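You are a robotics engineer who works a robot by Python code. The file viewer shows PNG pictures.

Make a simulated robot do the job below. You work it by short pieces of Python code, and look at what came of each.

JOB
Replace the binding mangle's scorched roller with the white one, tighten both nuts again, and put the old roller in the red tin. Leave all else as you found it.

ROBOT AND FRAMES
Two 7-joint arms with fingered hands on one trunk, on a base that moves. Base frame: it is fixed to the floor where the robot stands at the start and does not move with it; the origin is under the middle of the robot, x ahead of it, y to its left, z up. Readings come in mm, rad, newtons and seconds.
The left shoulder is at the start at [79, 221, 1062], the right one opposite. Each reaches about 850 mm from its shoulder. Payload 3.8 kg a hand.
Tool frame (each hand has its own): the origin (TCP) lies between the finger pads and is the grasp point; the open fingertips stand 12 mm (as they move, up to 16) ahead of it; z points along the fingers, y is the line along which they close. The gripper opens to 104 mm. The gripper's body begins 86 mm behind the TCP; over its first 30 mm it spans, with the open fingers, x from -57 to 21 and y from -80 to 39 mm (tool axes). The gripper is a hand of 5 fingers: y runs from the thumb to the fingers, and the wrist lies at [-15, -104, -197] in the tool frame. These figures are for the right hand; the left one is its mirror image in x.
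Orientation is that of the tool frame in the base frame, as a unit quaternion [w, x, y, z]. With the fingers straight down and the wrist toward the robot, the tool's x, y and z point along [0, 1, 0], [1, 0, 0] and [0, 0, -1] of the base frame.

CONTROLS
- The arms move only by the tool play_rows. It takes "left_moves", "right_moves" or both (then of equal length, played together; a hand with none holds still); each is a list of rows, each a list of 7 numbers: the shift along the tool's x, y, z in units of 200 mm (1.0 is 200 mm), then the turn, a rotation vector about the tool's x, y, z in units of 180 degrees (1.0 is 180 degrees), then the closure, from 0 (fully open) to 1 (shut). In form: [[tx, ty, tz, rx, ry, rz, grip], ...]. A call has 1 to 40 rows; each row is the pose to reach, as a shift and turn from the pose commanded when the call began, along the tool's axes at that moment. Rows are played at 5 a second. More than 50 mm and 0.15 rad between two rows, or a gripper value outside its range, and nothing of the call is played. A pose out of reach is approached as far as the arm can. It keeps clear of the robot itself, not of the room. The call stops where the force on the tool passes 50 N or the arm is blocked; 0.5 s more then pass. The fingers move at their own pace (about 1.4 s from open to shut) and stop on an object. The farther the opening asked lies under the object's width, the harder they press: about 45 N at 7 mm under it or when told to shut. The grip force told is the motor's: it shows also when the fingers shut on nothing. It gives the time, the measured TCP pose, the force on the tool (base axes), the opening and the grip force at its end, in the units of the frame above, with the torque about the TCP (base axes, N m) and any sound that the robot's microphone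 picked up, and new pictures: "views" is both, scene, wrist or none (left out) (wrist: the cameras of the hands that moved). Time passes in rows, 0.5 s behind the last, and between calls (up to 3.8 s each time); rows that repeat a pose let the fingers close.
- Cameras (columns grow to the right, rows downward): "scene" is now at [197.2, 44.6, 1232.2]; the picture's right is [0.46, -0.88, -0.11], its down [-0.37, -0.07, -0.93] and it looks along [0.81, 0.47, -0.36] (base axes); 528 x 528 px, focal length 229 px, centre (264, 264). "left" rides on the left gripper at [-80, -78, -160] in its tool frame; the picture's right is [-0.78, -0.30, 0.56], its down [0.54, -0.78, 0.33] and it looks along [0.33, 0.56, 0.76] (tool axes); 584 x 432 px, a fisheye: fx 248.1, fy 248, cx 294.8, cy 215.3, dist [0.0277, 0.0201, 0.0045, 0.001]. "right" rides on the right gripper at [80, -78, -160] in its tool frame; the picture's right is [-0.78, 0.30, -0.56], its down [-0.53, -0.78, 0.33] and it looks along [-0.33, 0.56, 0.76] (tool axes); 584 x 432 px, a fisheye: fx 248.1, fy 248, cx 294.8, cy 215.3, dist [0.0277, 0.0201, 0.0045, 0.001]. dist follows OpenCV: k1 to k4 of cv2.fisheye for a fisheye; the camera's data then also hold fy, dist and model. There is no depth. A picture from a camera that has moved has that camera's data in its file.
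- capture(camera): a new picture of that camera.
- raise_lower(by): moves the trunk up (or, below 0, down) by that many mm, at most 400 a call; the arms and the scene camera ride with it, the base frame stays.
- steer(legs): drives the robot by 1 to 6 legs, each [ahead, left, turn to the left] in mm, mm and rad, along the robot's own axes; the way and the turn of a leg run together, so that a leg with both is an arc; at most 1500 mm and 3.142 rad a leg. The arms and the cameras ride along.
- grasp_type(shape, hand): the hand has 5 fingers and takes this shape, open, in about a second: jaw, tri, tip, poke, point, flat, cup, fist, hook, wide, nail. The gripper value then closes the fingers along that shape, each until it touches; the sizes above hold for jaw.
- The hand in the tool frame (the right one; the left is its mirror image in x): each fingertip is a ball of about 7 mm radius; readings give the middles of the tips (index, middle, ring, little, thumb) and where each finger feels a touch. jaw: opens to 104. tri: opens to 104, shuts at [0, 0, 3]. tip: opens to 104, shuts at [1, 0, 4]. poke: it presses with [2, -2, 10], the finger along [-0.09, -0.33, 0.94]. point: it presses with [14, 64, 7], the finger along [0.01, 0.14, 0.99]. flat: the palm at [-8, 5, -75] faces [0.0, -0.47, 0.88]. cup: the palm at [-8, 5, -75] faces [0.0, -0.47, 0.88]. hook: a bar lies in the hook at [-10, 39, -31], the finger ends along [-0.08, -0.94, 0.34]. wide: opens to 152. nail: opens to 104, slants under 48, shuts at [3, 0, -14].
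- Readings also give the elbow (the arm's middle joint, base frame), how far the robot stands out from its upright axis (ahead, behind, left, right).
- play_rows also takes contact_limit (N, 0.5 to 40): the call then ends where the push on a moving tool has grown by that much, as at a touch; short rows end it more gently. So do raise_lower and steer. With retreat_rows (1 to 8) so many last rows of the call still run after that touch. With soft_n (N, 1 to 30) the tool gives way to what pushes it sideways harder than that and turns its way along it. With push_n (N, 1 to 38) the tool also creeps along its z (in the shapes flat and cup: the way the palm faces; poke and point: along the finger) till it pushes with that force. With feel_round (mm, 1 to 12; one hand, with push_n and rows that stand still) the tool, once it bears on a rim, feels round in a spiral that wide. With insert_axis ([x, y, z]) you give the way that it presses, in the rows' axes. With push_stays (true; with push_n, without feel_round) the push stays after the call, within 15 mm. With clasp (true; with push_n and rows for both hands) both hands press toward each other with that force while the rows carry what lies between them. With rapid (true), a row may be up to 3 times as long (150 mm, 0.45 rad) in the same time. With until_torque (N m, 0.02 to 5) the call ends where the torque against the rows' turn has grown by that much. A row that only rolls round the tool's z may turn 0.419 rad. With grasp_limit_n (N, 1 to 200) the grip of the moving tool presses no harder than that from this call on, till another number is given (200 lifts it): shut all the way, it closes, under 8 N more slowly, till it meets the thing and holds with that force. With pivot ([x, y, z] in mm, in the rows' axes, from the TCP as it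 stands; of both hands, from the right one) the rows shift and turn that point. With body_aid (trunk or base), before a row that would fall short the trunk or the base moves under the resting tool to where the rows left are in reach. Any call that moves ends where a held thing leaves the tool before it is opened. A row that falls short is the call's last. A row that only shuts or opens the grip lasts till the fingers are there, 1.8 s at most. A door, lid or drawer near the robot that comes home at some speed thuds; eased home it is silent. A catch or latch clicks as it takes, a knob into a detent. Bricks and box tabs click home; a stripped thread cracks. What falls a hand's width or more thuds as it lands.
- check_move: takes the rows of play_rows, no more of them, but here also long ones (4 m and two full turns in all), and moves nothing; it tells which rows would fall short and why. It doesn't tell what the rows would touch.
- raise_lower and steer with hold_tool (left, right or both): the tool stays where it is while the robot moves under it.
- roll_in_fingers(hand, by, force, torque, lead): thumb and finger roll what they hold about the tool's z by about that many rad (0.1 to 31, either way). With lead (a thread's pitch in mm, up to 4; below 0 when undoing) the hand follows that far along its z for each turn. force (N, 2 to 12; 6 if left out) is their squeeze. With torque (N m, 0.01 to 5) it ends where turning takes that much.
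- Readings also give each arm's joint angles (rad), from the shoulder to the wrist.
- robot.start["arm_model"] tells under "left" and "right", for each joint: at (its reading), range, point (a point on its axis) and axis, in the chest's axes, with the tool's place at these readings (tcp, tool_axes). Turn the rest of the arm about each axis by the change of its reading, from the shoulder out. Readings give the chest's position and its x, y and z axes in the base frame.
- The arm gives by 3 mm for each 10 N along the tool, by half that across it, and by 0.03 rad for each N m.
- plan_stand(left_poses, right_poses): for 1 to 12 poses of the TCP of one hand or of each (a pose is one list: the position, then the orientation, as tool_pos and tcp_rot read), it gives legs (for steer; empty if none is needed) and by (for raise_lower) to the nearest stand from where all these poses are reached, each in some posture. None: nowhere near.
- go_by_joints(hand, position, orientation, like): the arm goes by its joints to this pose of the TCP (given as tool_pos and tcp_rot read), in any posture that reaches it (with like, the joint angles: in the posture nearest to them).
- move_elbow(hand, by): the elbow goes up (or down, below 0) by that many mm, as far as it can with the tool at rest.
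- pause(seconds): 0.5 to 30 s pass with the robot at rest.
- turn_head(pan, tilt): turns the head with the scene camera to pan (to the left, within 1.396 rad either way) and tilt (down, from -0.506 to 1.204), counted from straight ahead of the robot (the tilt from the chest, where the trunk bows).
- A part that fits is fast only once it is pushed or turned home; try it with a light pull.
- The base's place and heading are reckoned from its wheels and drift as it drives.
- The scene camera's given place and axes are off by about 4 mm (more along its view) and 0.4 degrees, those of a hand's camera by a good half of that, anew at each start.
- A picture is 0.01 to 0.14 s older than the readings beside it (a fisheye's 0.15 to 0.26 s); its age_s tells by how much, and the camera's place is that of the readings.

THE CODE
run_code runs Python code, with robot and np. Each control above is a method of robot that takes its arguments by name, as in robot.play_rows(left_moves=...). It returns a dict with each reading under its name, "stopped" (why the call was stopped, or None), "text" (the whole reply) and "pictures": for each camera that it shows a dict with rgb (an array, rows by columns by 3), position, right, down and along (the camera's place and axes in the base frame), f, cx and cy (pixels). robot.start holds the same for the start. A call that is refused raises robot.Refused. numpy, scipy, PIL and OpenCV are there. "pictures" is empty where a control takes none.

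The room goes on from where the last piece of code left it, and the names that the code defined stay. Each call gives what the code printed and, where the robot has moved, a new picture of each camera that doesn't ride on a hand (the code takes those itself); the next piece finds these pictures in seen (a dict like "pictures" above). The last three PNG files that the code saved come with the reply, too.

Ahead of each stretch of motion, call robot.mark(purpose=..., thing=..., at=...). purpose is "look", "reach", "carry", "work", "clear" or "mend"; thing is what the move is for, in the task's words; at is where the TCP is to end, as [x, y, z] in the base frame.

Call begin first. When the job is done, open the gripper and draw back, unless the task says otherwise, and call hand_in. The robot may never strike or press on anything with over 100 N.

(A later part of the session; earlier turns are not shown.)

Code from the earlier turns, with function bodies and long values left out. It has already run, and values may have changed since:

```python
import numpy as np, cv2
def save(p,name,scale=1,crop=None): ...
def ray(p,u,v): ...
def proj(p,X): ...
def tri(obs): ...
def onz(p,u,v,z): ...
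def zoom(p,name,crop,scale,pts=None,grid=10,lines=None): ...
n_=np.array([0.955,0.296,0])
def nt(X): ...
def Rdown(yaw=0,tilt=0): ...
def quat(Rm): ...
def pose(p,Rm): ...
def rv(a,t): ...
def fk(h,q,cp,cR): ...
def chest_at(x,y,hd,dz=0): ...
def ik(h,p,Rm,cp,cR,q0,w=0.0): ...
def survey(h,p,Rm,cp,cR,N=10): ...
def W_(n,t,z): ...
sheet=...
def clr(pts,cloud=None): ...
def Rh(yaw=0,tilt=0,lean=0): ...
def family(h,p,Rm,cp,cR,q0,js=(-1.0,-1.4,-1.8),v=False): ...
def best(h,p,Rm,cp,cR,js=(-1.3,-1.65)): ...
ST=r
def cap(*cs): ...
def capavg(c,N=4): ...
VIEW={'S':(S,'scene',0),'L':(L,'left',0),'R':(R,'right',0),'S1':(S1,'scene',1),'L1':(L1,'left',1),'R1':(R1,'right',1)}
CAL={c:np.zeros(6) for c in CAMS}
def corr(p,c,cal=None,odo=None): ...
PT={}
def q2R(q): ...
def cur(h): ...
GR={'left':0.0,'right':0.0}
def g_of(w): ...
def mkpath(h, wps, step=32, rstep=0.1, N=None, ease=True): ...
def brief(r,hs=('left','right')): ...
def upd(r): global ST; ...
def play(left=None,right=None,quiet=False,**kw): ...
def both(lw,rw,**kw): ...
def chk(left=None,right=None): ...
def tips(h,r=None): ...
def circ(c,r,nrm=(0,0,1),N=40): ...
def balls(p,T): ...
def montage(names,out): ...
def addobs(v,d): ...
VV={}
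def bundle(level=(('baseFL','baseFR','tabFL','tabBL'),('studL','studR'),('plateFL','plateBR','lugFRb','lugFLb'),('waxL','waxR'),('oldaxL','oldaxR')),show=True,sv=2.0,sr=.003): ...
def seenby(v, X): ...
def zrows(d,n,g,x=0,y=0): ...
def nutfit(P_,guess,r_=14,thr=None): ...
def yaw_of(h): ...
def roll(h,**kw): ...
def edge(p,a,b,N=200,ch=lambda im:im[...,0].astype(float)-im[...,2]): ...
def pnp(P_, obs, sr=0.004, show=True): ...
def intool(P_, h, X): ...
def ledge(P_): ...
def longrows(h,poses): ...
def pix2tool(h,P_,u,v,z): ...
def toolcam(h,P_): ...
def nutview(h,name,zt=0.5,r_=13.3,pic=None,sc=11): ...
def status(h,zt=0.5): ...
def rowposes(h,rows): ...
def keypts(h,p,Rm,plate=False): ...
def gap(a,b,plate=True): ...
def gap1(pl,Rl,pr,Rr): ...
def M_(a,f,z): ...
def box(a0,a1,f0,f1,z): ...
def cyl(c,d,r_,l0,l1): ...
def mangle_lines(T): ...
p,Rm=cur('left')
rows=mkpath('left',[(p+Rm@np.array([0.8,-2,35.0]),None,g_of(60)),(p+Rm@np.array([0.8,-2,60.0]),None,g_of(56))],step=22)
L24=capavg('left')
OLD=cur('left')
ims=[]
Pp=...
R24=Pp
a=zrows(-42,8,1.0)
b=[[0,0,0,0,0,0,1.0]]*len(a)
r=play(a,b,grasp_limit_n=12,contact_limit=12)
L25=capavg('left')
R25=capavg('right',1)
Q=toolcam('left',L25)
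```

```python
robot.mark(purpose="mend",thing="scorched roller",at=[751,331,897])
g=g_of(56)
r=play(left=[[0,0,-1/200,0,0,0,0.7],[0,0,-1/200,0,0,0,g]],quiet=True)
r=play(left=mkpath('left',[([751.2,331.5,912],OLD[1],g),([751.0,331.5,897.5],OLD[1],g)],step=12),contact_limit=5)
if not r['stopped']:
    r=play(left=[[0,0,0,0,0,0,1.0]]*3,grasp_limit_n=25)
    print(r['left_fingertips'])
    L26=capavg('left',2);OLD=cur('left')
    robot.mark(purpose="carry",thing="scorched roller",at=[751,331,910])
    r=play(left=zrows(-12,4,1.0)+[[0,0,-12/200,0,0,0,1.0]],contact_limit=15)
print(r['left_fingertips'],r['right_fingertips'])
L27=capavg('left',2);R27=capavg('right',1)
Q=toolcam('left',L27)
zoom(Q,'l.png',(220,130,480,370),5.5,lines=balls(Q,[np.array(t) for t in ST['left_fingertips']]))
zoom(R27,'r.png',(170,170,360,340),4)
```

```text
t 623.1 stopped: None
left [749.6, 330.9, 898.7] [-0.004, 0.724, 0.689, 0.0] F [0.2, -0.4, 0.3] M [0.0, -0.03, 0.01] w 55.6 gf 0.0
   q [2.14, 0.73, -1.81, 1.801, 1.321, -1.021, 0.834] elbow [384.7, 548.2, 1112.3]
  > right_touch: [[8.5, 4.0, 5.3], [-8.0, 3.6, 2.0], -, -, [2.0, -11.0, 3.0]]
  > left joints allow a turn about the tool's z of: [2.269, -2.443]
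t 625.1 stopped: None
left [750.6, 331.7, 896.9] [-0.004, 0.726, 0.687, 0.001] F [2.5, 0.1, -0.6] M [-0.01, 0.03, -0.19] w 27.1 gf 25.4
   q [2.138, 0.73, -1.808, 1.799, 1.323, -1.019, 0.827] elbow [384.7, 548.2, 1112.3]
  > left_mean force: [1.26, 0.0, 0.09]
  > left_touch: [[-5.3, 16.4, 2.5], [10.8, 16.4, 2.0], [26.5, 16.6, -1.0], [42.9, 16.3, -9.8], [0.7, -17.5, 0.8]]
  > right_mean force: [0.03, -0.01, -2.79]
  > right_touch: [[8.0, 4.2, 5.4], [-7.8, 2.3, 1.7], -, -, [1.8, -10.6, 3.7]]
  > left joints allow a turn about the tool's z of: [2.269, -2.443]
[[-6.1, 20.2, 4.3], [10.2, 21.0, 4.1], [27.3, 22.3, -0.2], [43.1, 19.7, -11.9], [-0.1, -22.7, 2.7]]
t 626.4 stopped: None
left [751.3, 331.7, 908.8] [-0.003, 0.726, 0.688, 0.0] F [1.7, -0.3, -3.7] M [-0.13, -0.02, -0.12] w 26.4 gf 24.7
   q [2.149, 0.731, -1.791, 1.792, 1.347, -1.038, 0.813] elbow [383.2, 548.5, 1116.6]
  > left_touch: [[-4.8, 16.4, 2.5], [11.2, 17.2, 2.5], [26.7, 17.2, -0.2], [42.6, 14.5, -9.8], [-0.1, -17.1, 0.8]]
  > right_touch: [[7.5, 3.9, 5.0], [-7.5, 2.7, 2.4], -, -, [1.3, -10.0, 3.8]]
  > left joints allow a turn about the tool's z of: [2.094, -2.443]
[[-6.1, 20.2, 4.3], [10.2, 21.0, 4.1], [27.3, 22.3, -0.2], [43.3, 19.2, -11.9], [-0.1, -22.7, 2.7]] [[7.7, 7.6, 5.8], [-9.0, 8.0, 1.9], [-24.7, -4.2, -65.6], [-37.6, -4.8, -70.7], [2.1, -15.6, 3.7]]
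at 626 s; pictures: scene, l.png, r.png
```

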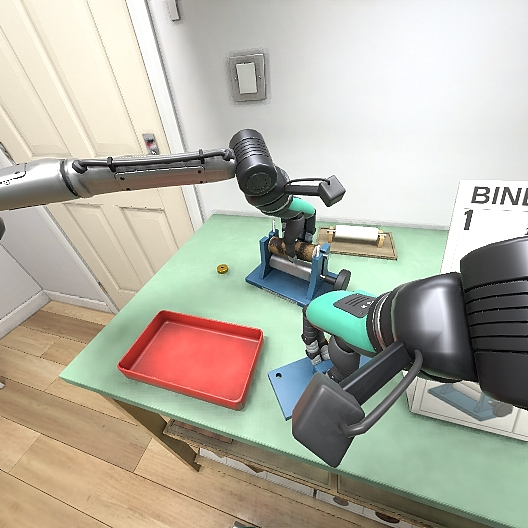

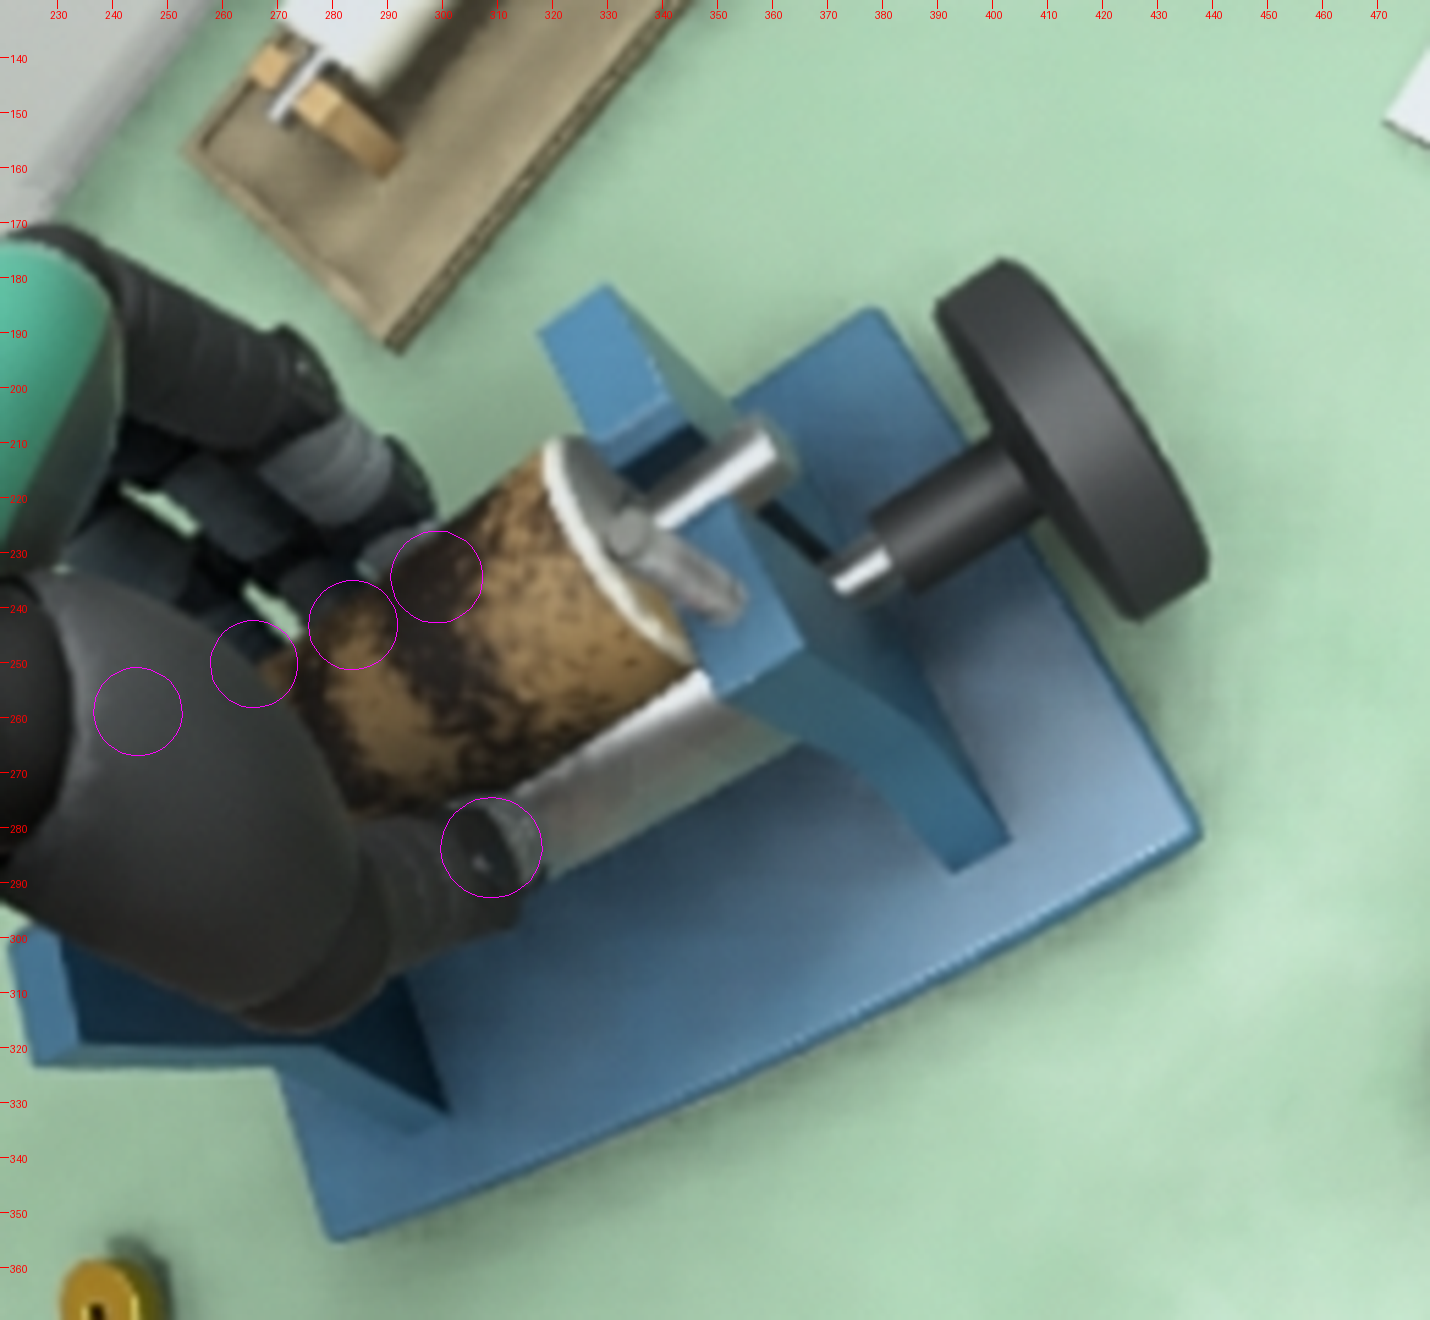

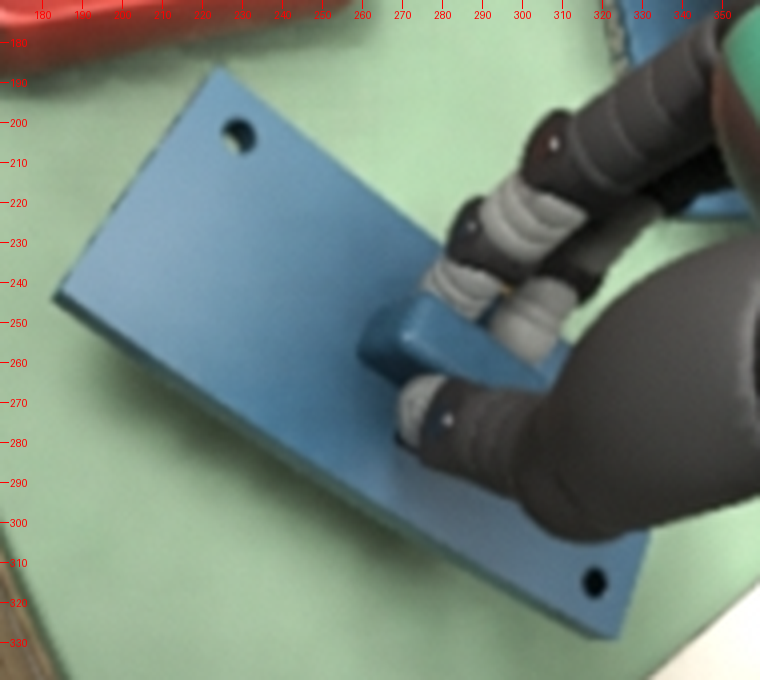

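```python
robot.mark(purpose="carry",thing="scorched roller",at=[751,331,972])
r=play(left=zrows(-62,10,1.0),contact_limit=12)
print(r['left_fingertips'])
L28=capavg('left',2);S28=capavg('scene',2);R28=capavg('right',2)
Q=toolcam('left',L28)
zoom(Q,'l.png',(220,130,480,370),5.5,lines=cyl(np.array([11,-0.5,-3.]),np.array([1,0,0.]),16.3,-52,52)+cyl(np.array([11,-0.5,-3.]),np.array([1,0,0.]),4.5,-73,-54))
zoom(S28,'s.png',(235,170,365,320),8)
save(R28,'r.png',2)
```

```text
t 629.4 stopped: None
left [750.1, 331.6, 970.4] [-0.004, 0.724, 0.689, 0.0] F [0.2, -0.2, -1.6] M [-0.03, -0.02, -0.01] w 26.4 gf 25.1
   q [2.25, 0.712, -1.737, 1.737, 1.477, -1.134, 0.74] elbow [380.6, 543.0, 1139.3]
  > left_touch: [[-4.6, 15.6, 1.5], [11.1, 16.3, 3.1], [26.6, 16.4, 0.5], -, [-1.5, -18.1, 0.9]]
  > right_touch: [[8.0, 3.8, 4.8], [-7.9, 2.9, 2.5], -, -, [2.3, -10.9, 5.1]]
  > left joints allow a turn about the tool's z of: [1.92, -2.269]
[[-4.7, 19.1, 4.4], [11.5, 20.7, 3.2], [28.3, 21.4, 0.4], [42.6, 18.1, -11.8], [-0.6, -20.7, 3.6]]
at 629 s; pictures: scene, l.png, s.png, r.png
```

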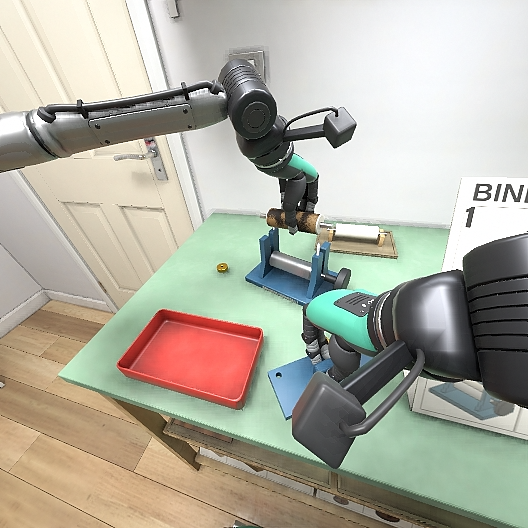

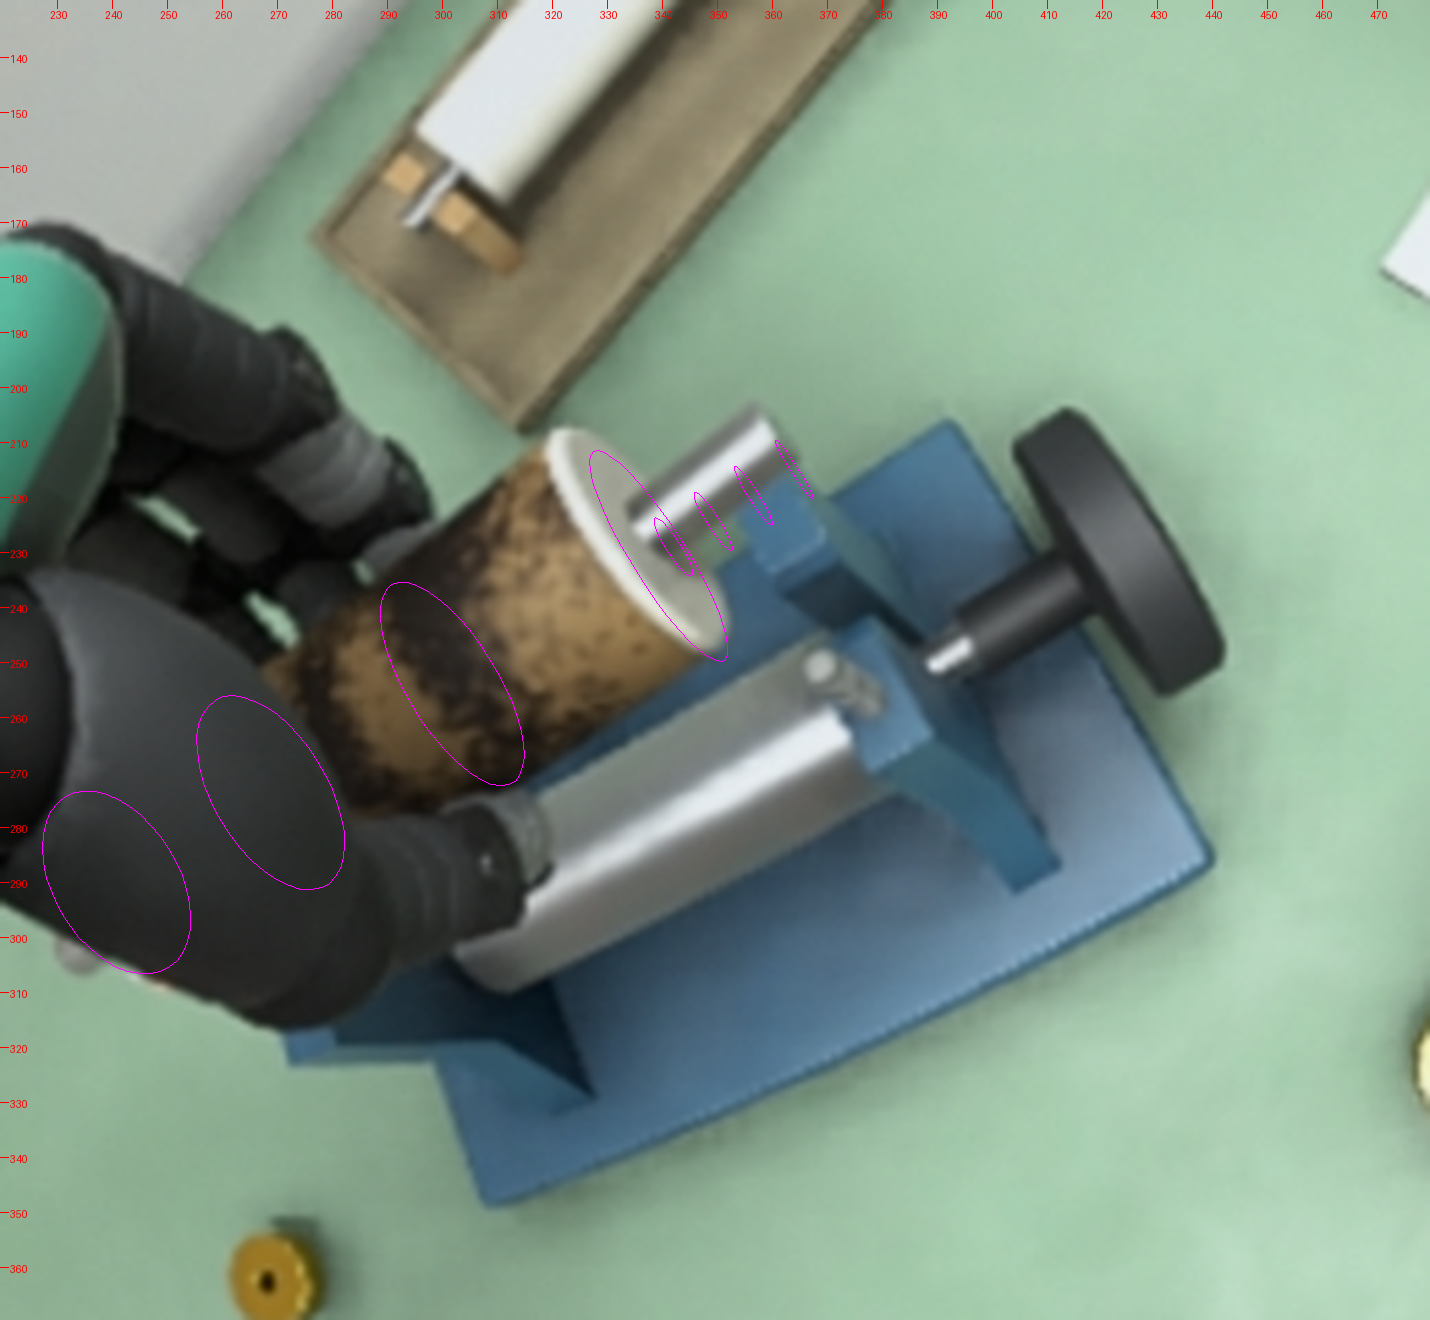

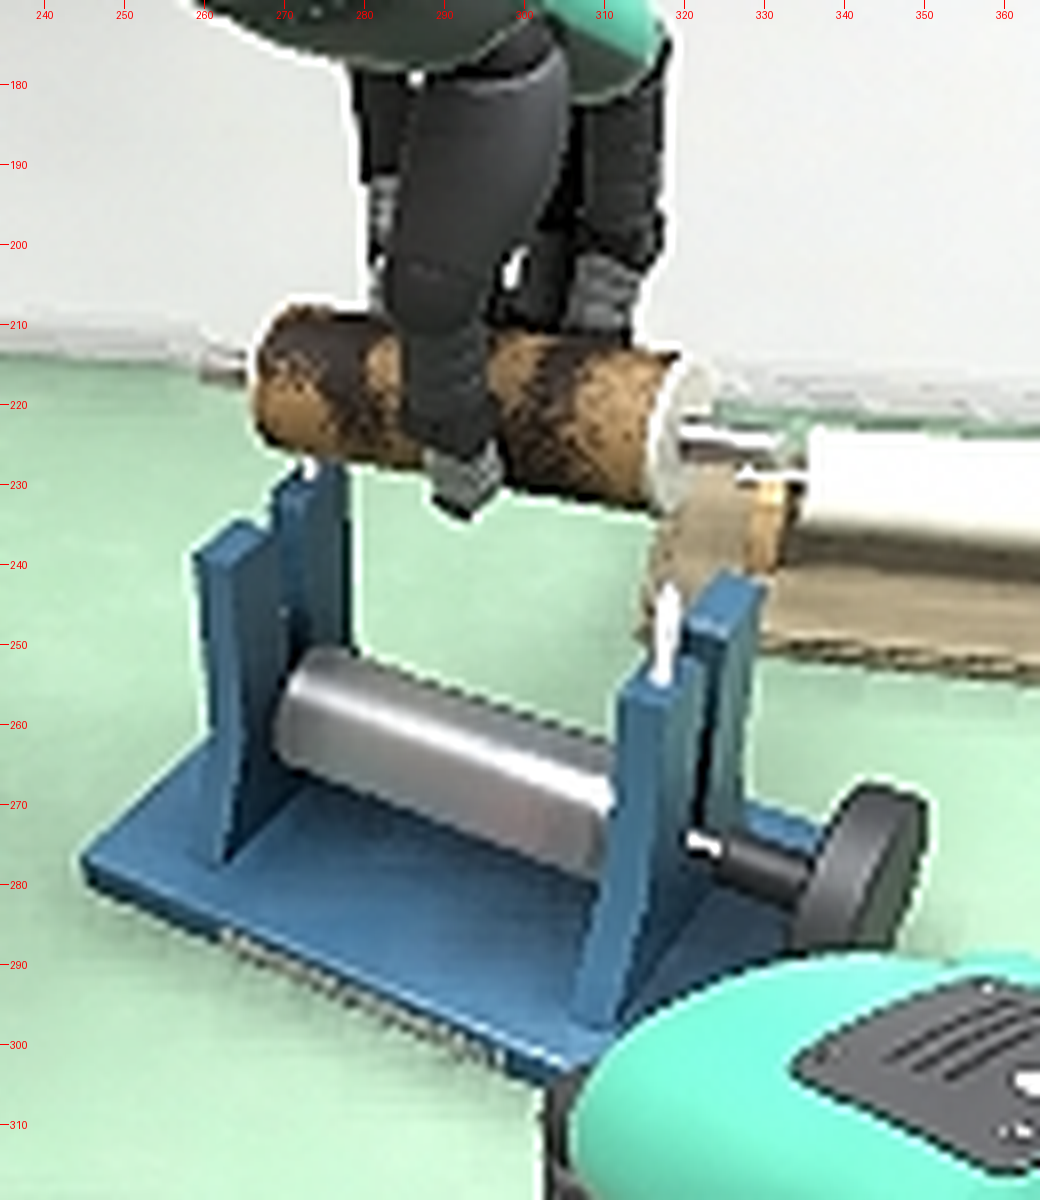

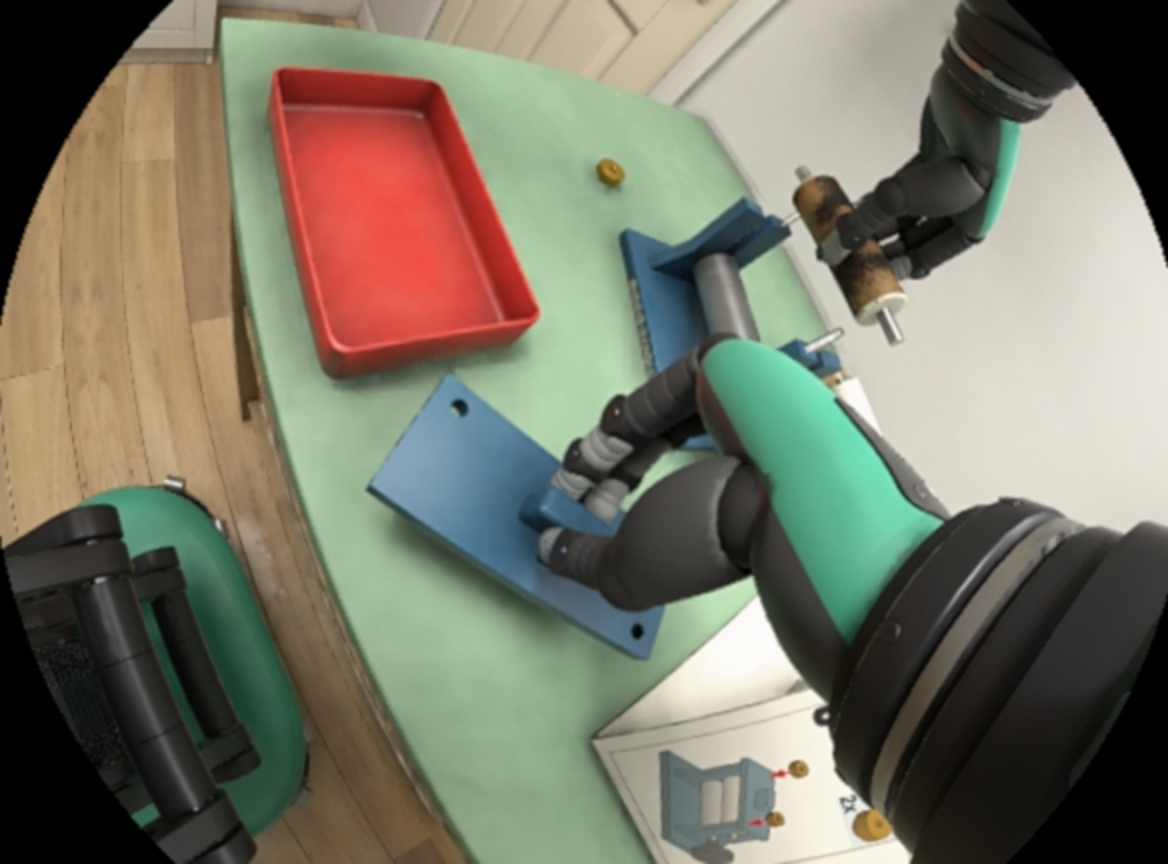

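```python
R28c=corr(R28,'right');S28c=corr(S28,'scene')
tin=[tri([(R28c,*a),(S28c,*b)]) for a,b in [((218.5,39.5),(161,310)),((137,34.5),(118.5,366)),((164,178),(243,402)),((269.5,157.5),(263.5,329))]]
for t in tin: print(t,nt(t[0]))
TC=np.mean([t[0] for t in tin],0);print(TC)
for y,ti in [(.3,-.2),(.15,-.2),(0,-.15),(.15,-.3),(.3,-.35)]:
    Rm=Rh(y,ti);p=np.array([TC[0],TC[1],845])+8*n_-Rm@np.array([12,0,0])
    print(y,ti,p.round(0),gap1(p,Rm,*cur('right')));chk(left=longrows('left',[([660,360,990],Rh(y/2,ti/2)),(p+[0,0,80],Rm),(p,Rm)]))
```

```text
(array([521.8, 501.1, 861.8]), [0.7, 0.7]) [647. 324. 862.]
(array([416.5, 470.9, 857.9]), [0.2, 0.2]) [537. 326. 858.]
(array([470.2, 269.1, 875.2]), [1.3, 1.3]) [529. 118. 875.]
(array([580.5, 311.5, 861.1]), [1.0, 1.0]) [647. 126. 861.]
[497.25 388.15 864.  ]
0.3 -0.2 [508. 379. 845.] 63
left hand would fall short: row 3 (row 3: joint 4 at its end (1 is at the shoulder); short by 80.0 mm and 0.0 rad; the last pose is in reach with the trunk moved by 50.0 mm; with body_aid the robot looks for a place from which the rows are in reach)
left fingertips at the last pose, as now bent (base frame): [[528.0, 380.0, 837.0], [523.0, 395.0, 837.0], [520.0, 412.0, 841.0], [515.0, 425.0, 853.0], [488.0, 372.0, 847.0]]
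0.15 -0.2 [507. 379. 845.] 63
left hand would fall short: row 3 (row 3: joint 4 at its end (1 is at the shoulder); short by 78.0 mm and 0.0 rad; the last pose is in reach with the trunk moved by 50.0 mm; with body_aid the robot looks for a place from which the rows are in reach)
left fingertips at the last pose, as now bent (base frame): [[526.0, 377.0, 837.0], [524.0, 393.0, 837.0], [523.0, 410.0, 841.0], [520.0, 424.0, 853.0], [485.0, 375.0, 847.0]]
0 -0.15 [505. 379. 845.] 67
left hand would fall short: row 2, 3 (row 2: joint 4 at its end (1 is at the shoulder); short by 10.0 mm and 0.0 rad; the last pose is in reach with the trunk moved by 50.0 mm; with body_aid the robot looks for a place from which the rows are in reach)
left fingertips at the last pose, as now bent (base frame): [[524.0, 374.0, 838.0], [524.0, 390.0, 838.0], [526.0, 407.0, 842.0], [525.0, 421.0, 854.0], [483.0, 378.0, 845.0]]
0.15 -0.3 [507. 379. 845.] 68
every row is in reach
left fingertips at the last pose, as now bent (base frame): [[525.0, 377.0, 835.0], [523.0, 393.0, 835.0], [522.0, 410.0, 839.0], [521.0, 424.0, 851.0], [485.0, 375.0, 849.0]]
0.3 -0.35 [508. 379. 845.] 56
every row is in reach
left fingertips at the last pose, as now bent (base frame): [[527.0, 380.0, 835.0], [522.0, 395.0, 835.0], [519.0, 412.0, 838.0], [516.0, 426.0, 850.0], [488.0, 372.0, 850.0]]
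at 629 s; pictures: scene
```

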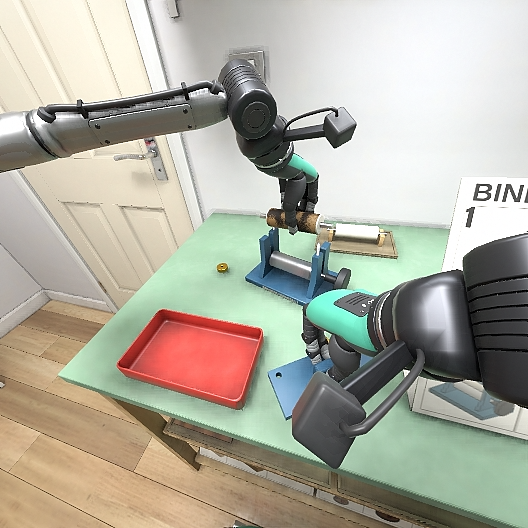

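```python
Q=toolcam('left',L28)
def onx(Q,u,v,x):
    o,d=ray(Q,u,v);return (o+d*(x-o[0])/d[0]).round(1)
for nm,uv,x in [('DIP',(292,219),-12),('PIP',(271,199),-15),('MCP',(228,185),-18),('thumbIP',(308,286),-9)]: print(nm,onx(Q,*uv,x))
# side view of the same hand from the right camera and scene
o,d=None,None
pL,RLm=cur('left')
zoom(R28c,'r.png',(385,40,525,185),9,lines=[[pL+RLm@np.array([-8,y,z]) for y in (-60,60)] for z in (0,-20,-40,-60)]+[[pL+RLm@np.array([-8,y,z]) for z in (10,-70)] for y in (-40,-20,0,20,40,60)])
```

```text
DIP [-12.   26.5 -10.8]
PIP [-15.   31.2 -39.1]
MCP [-18.   15.  -86.5]
thumbIP [ -9.  -31.2 -17.7]
at 629 s; pictures: r.png
```

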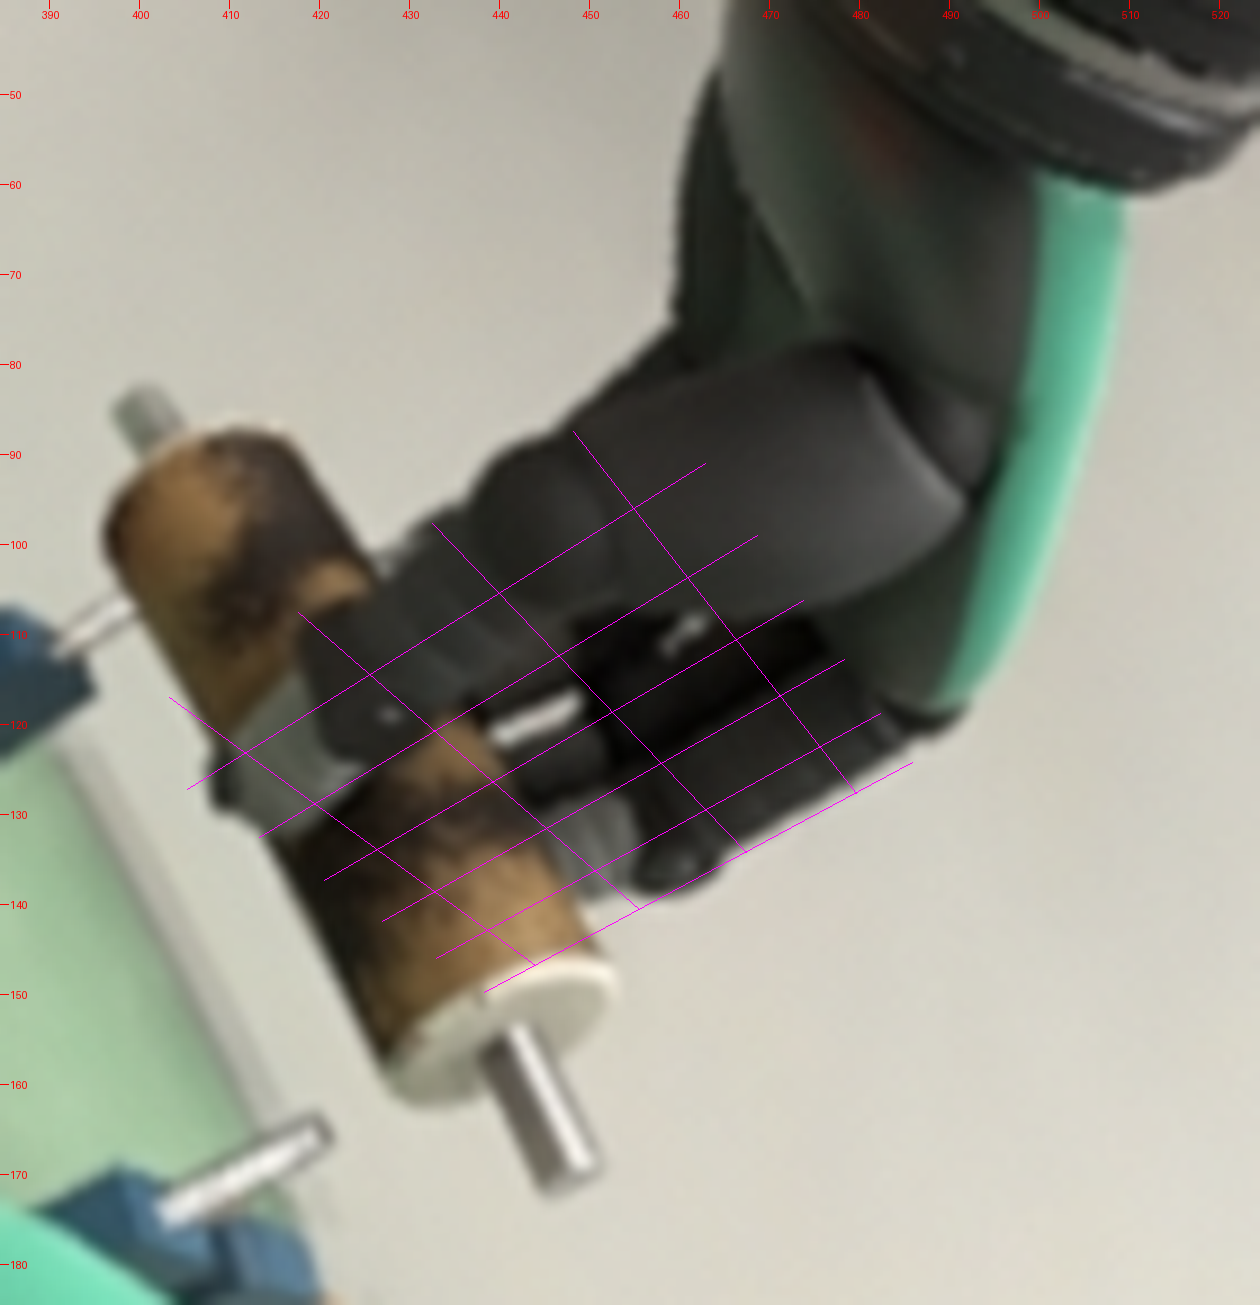

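```python
RT=Rh(0.3,-0.37,-0.05)
pt=W_(586,214,856)
wp=[([715,335,982],Rh(0.02,-0.06),1),([600,360,975],Rh(0.17,-0.24,-0.03),1),(pt+[6,0,55],RT,1),(pt,RT,1)]
rows=mkpath('left',wp,step=26)
print(len(rows),gap(rows,None));chk(left=rows)
chk(left=longrows('left',[(w[0],w[1]) for w in wp]+[(pt+[0,0,-16],RT)]))
```

```text
18 [89, 85, 80, 75, 70, 63, 60, 60, 64, 72, 84, 83, 75, 69, 66, 63, 59, 57]
every row is in reach
left fingertips at the last pose, as now bent (base frame): [[514.0, 379.0, 845.0], [510.0, 394.0, 846.0], [507.0, 411.0, 850.0], [505.0, 424.0, 863.0], [476.0, 371.0, 861.0]]
every row is in reach
left fingertips at the last pose, as now bent (base frame): [[514.0, 379.0, 829.0], [510.0, 394.0, 830.0], [507.0, 411.0, 834.0], [505.0, 424.0, 847.0], [476.0, 371.0, 845.0]]
at 629 s; pictures: scene
```

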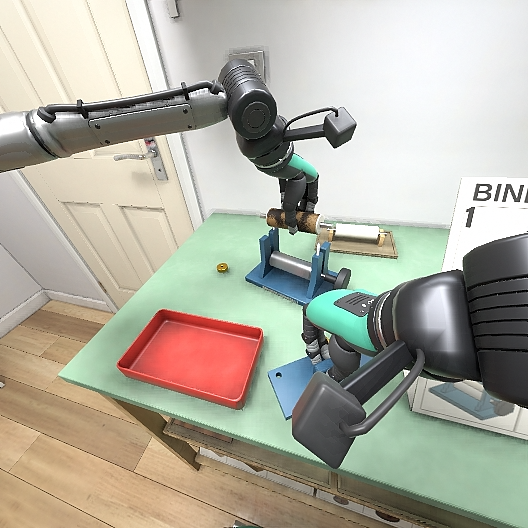

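```python
robot.mark(purpose="carry",thing="scorched roller",at=[float(pt[0]),float(pt[1]),843])
r=play(left=rows)
print(r['chest position'])
L29=capavg('left',2);R29=capavg('right',2)
save(L29,'l.png',2);zoom(R29,'r.png',(120,10,300,200),6)
```

```text
t 633.4 stopped: None
left [495.5, 379.2, 855.2] [-0.13, 0.586, 0.788, -0.134] F [1.0, 0.0, -1.7] M [-0.02, 0.02, 0.01] w 25.3 gf 25.7
   q [2.271, 1.292, -1.895, 2.482, 1.447, -1.47, 1.161] elbow [236.5, 608.2, 1086.3]
  > left_touch: [[-5.5, 16.5, 2.1], [11.4, 15.8, 3.2], [26.8, 15.7, -0.4], [42.3, 13.3, -10.4], [0.1, -16.9, 1.2]]
  > right_touch: [[7.8, 3.8, 5.1], [-7.3, 2.7, 1.8], -, -, [2.3, -10.8, 4.6]]
  > left joints allow a turn about the tool's z of: [4.014, -2.269]
[248.0, 92.0, 1058.2]
at 633 s; pictures: scene, l.png, r.png
```

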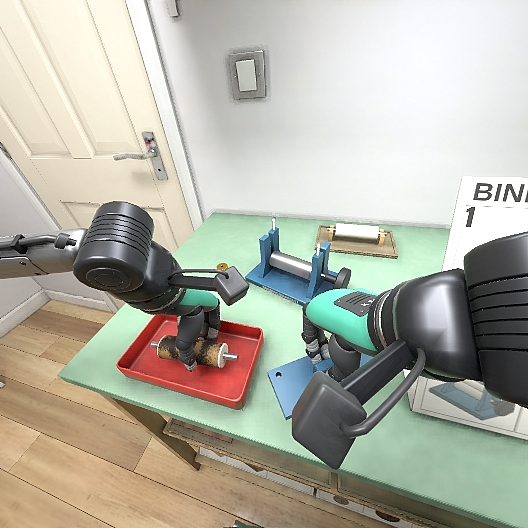

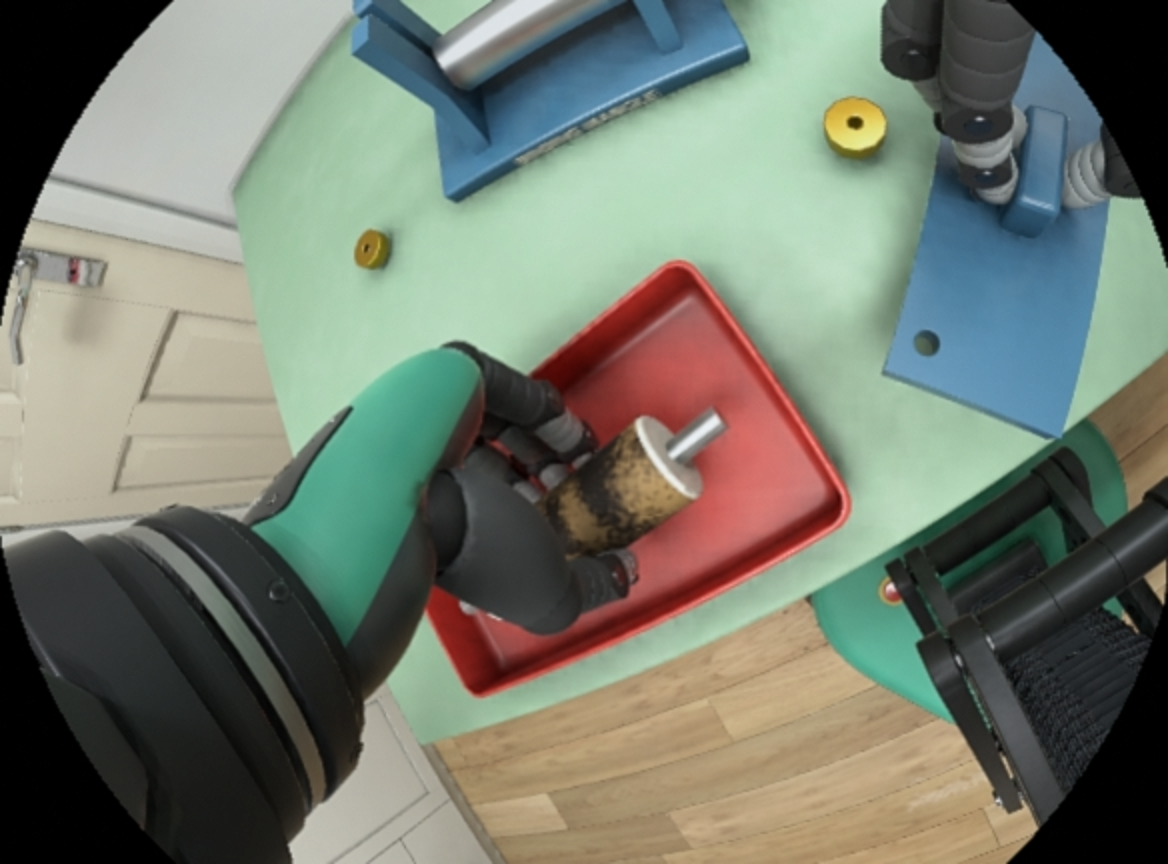

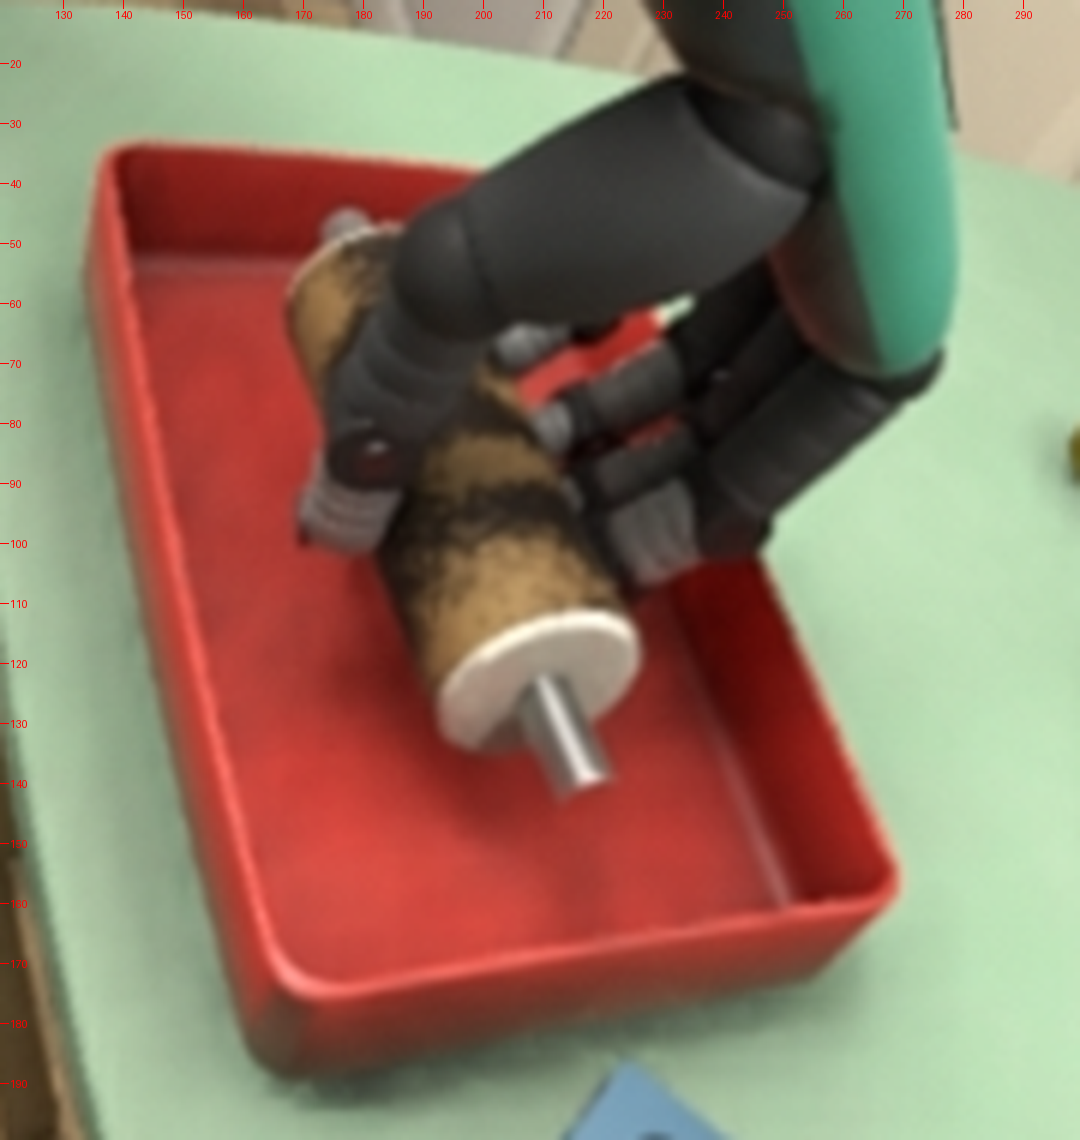

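```python
def wrows(h,d,n,g):
    Rm=cur(h)[1];v=Rm.T@np.array(d,float)/200
    return [[*[float(x) for x in v*(i+1)/n],0,0,0,g] for i in range(n)]
r=play(left=wrows('left',[0,0,-17],8,1.0),contact_limit=2.5)
robot.mark(purpose="clear",thing="scorched roller",at=[520,385,930])
g=g_of(46)
r=play(left=wrows('left',[0,0,2.5],3,g))
L30=capavg('left',2);R30=capavg('right',2)
zoom(R30,'r.png',(120,10,300,200),6)
```

```text
t 635.6 stopped: stopped in row 8 (left hand): the force on the tool changed by as much as was asked; the commanded pose now lies on the row's line, as far along as the tool got
left [496.8, 377.5, 842.5] [-0.129, 0.587, 0.788, -0.133] F [0.0, -0.5, -1.0] M [-0.04, 0.0, -0.03] w 25.3 gf 25.2
   q [2.236, 1.29, -1.913, 2.484, 1.401, -1.447, 1.171] elbow [237.6, 607.0, 1081.7]
  > left_touch: [[-6.2, 16.1, 1.3], [10.5, 16.3, 3.1], [27.1, 15.7, 0.3], [43.0, 11.3, -10.0], [0.6, -16.6, 0.3]]
  > right_touch: [[7.8, 3.4, 4.8], [-7.7, 2.2, 1.3], -, -, [2.7, -10.5, 3.5]]
  > left joints allow a turn about the tool's z of: [4.014, -2.094]
  > stopped in row 8 (left hand): the force on the tool changed by as much as was asked; the commanded pose now lies on the row's line, as far along as the tool got
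t 637.5 stopped: None
left [496.3, 378.4, 847.7] [-0.126, 0.588, 0.788, -0.13] F [-1.9, -0.1, 6.1] M [-0.01, -0.12, -0.03] w 46.9 gf 0.1
   q [2.243, 1.295, -1.906, 2.487, 1.405, -1.449, 1.168] elbow [233.1, 606.5, 1080.3]
  > left_touch: [[-10.1, 31.6, 11.3], -, -, -, -]
  > right_touch: [[7.9, 3.9, 5.4], [-8.6, 3.0, 2.3], -, -, [2.6, -10.7, 4.2]]
  > left joints allow a turn about the tool's z of: [4.014, -2.094]
at 638 s; pictures: scene, r.png
```

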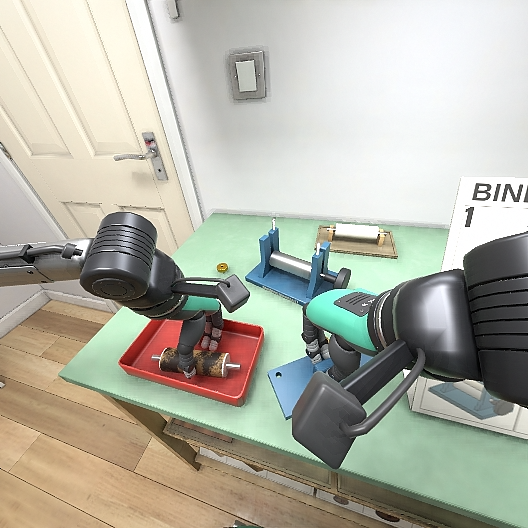

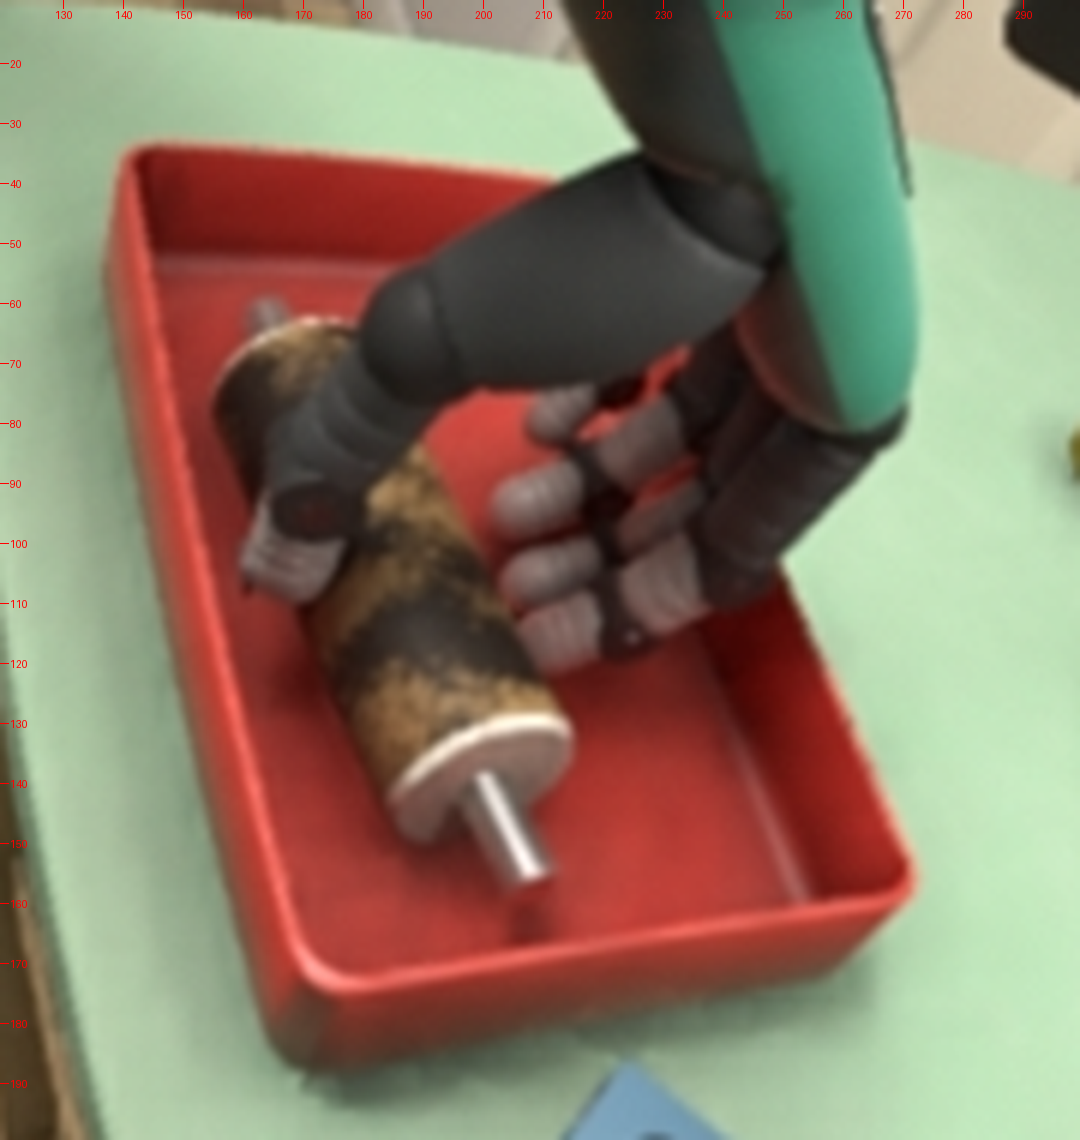

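```python
def V_(v): 
    p,c,s=VIEW[v];return corr(p,c,CAL[c]+VV[v],np.array([-1.1,1.4,-0.008]) if s==0 else None)
cn=tri([(V_('S'),347.5,233),(V_('R'),295,70),(V_('S1'),453,194.5)]);print(cn,nt(cn[0]))
WY=0.291;wax=np.array([-np.sin(WY),np.cos(WY),0])
WC=np.array([966.2,265.2,856.4])
RW=Rh(WY,0.27,0.1)
PW=WC-15*wax+RW[:,2]*4
print(PW)
for dz in (0,30,70,120):
    print(dz,[int(np.linalg.norm(x-cn[0])-r_) for x,r_ in keypts('left',PW+[0,0,dz],RW)[:4]])
p=cur('left')[0];g=GR['left']
wp=[(p+[0,0,30],None,g),(p+[25,3,85],Rh(0.28,-0.3),g),([680,385,1010],Rh(0.15,0.0,0.05),g_of(56)),([860,325,1010],Rh(0.22,0.2,0.1),g_of(62)),(PW+[-14,6,100],RW,g_of(62)),(PW+[-4,0,55],RW,g_of(62))]
rows=mkpath('left',wp,step=32)
print(len(rows),gap(rows,None))
print([int(min(np.min(np.linalg.norm(sheet-x,axis=1))-r_ for x,r_ in keypts('left',*pp))) for pp in rowposes('left',rows)])
chk(left=rows)
chk(left=longrows('left',[(w[0],w[1] if w[1] is not None else cur('left')[1]) for w in wp]+[(PW,RW),(PW+[0,0,60],RW)]))
```

```text
(array([ 736.8,  128. , 1084.1]), [1.0, 0.5, 0.6]) [ 742.  -96. 1084.]
[971.63519121 250.75267641 852.56417577]
0 [137, 138, 110, 66]
30 [123, 124, 98, 60]
70 [112, 114, 92, 64]
120 [113, 118, 100, 87]
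27 [59, 62, 66, 72, 83, 92, 94, 89, 89, 94, 104, 116, 122, 127, 135, 145, 159, 174, 181, 176, 168, 163, 159, 154, 146, 138, 130]
[229, 233, 238, 243, 246, 247, 245, 241, 234, 226, 215, 202, 186, 168, 149, 130, 115, 103, 94, 84, 80, 81, 82, 72, 63, 57, 53]
every row is in reach
left fingertips at the last pose, as now bent (base frame): [[999.0, 254.0, 907.0], [996.0, 271.0, 906.0], [989.0, 287.0, 906.0], [983.0, 301.0, 919.0], [941.0, 243.0, 891.0]]
every row is in reach
left fingertips at the last pose, as now bent (base frame): [[1003.0, 254.0, 912.0], [1000.0, 271.0, 911.0], [993.0, 287.0, 911.0], [987.0, 301.0, 924.0], [945.0, 243.0, 896.0]]
at 638 s; pictures: scene
```

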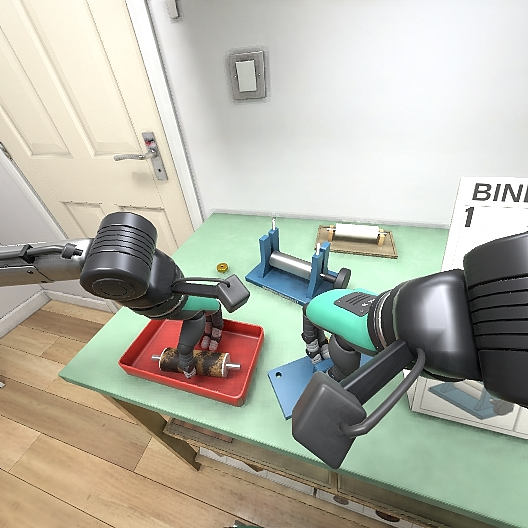

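```python
robot.mark(purpose="reach",thing="white roller",at=[float(v) for v in PW])
r=play(left=rows)
print(r['chest position'],r['right_fingertips'])
L31=capavg('left',3);R31=capavg('right',2)
Lc=corr(L31,'left')
zoom(Lc,'l.png',(220,150,450,370),6,pts=list(PT.values()),lines=cyl(WC,wax,16.3,-52,52)+cyl(WC,wax,4.5,-73,-54)+balls(Lc,tips('left')))
save(R31,'r.png',2)
```

```text
t 643.5 stopped: None
left [970.1, 253.2, 904.2] [0.117, 0.596, 0.791, 0.076] F [0.1, 0.3, 1.0] M [0.04, 0.01, -0.07] w 60.7 gf 0.0
   q [1.925, -0.035, -1.717, 0.738, 1.058, -0.867, 1.047] elbow [508.9, 365.7, 1072.9]
  > right_touch: [[7.7, 4.0, 5.0], [-7.8, 2.9, 2.0], -, -, [2.6, -11.2, 4.5]]
  > left joints allow a turn about the tool's z of: [0.698, -0.349]
[247.4, 93.4, 1058.1] [[7.7, 7.6, 5.8], [-9.0, 8.0, 1.9], [-24.7, -4.2, -65.6], [-37.6, -4.8, -70.7], [2.1, -15.6, 3.7]]
at 644 s; pictures: scene, l.png, r.png
```

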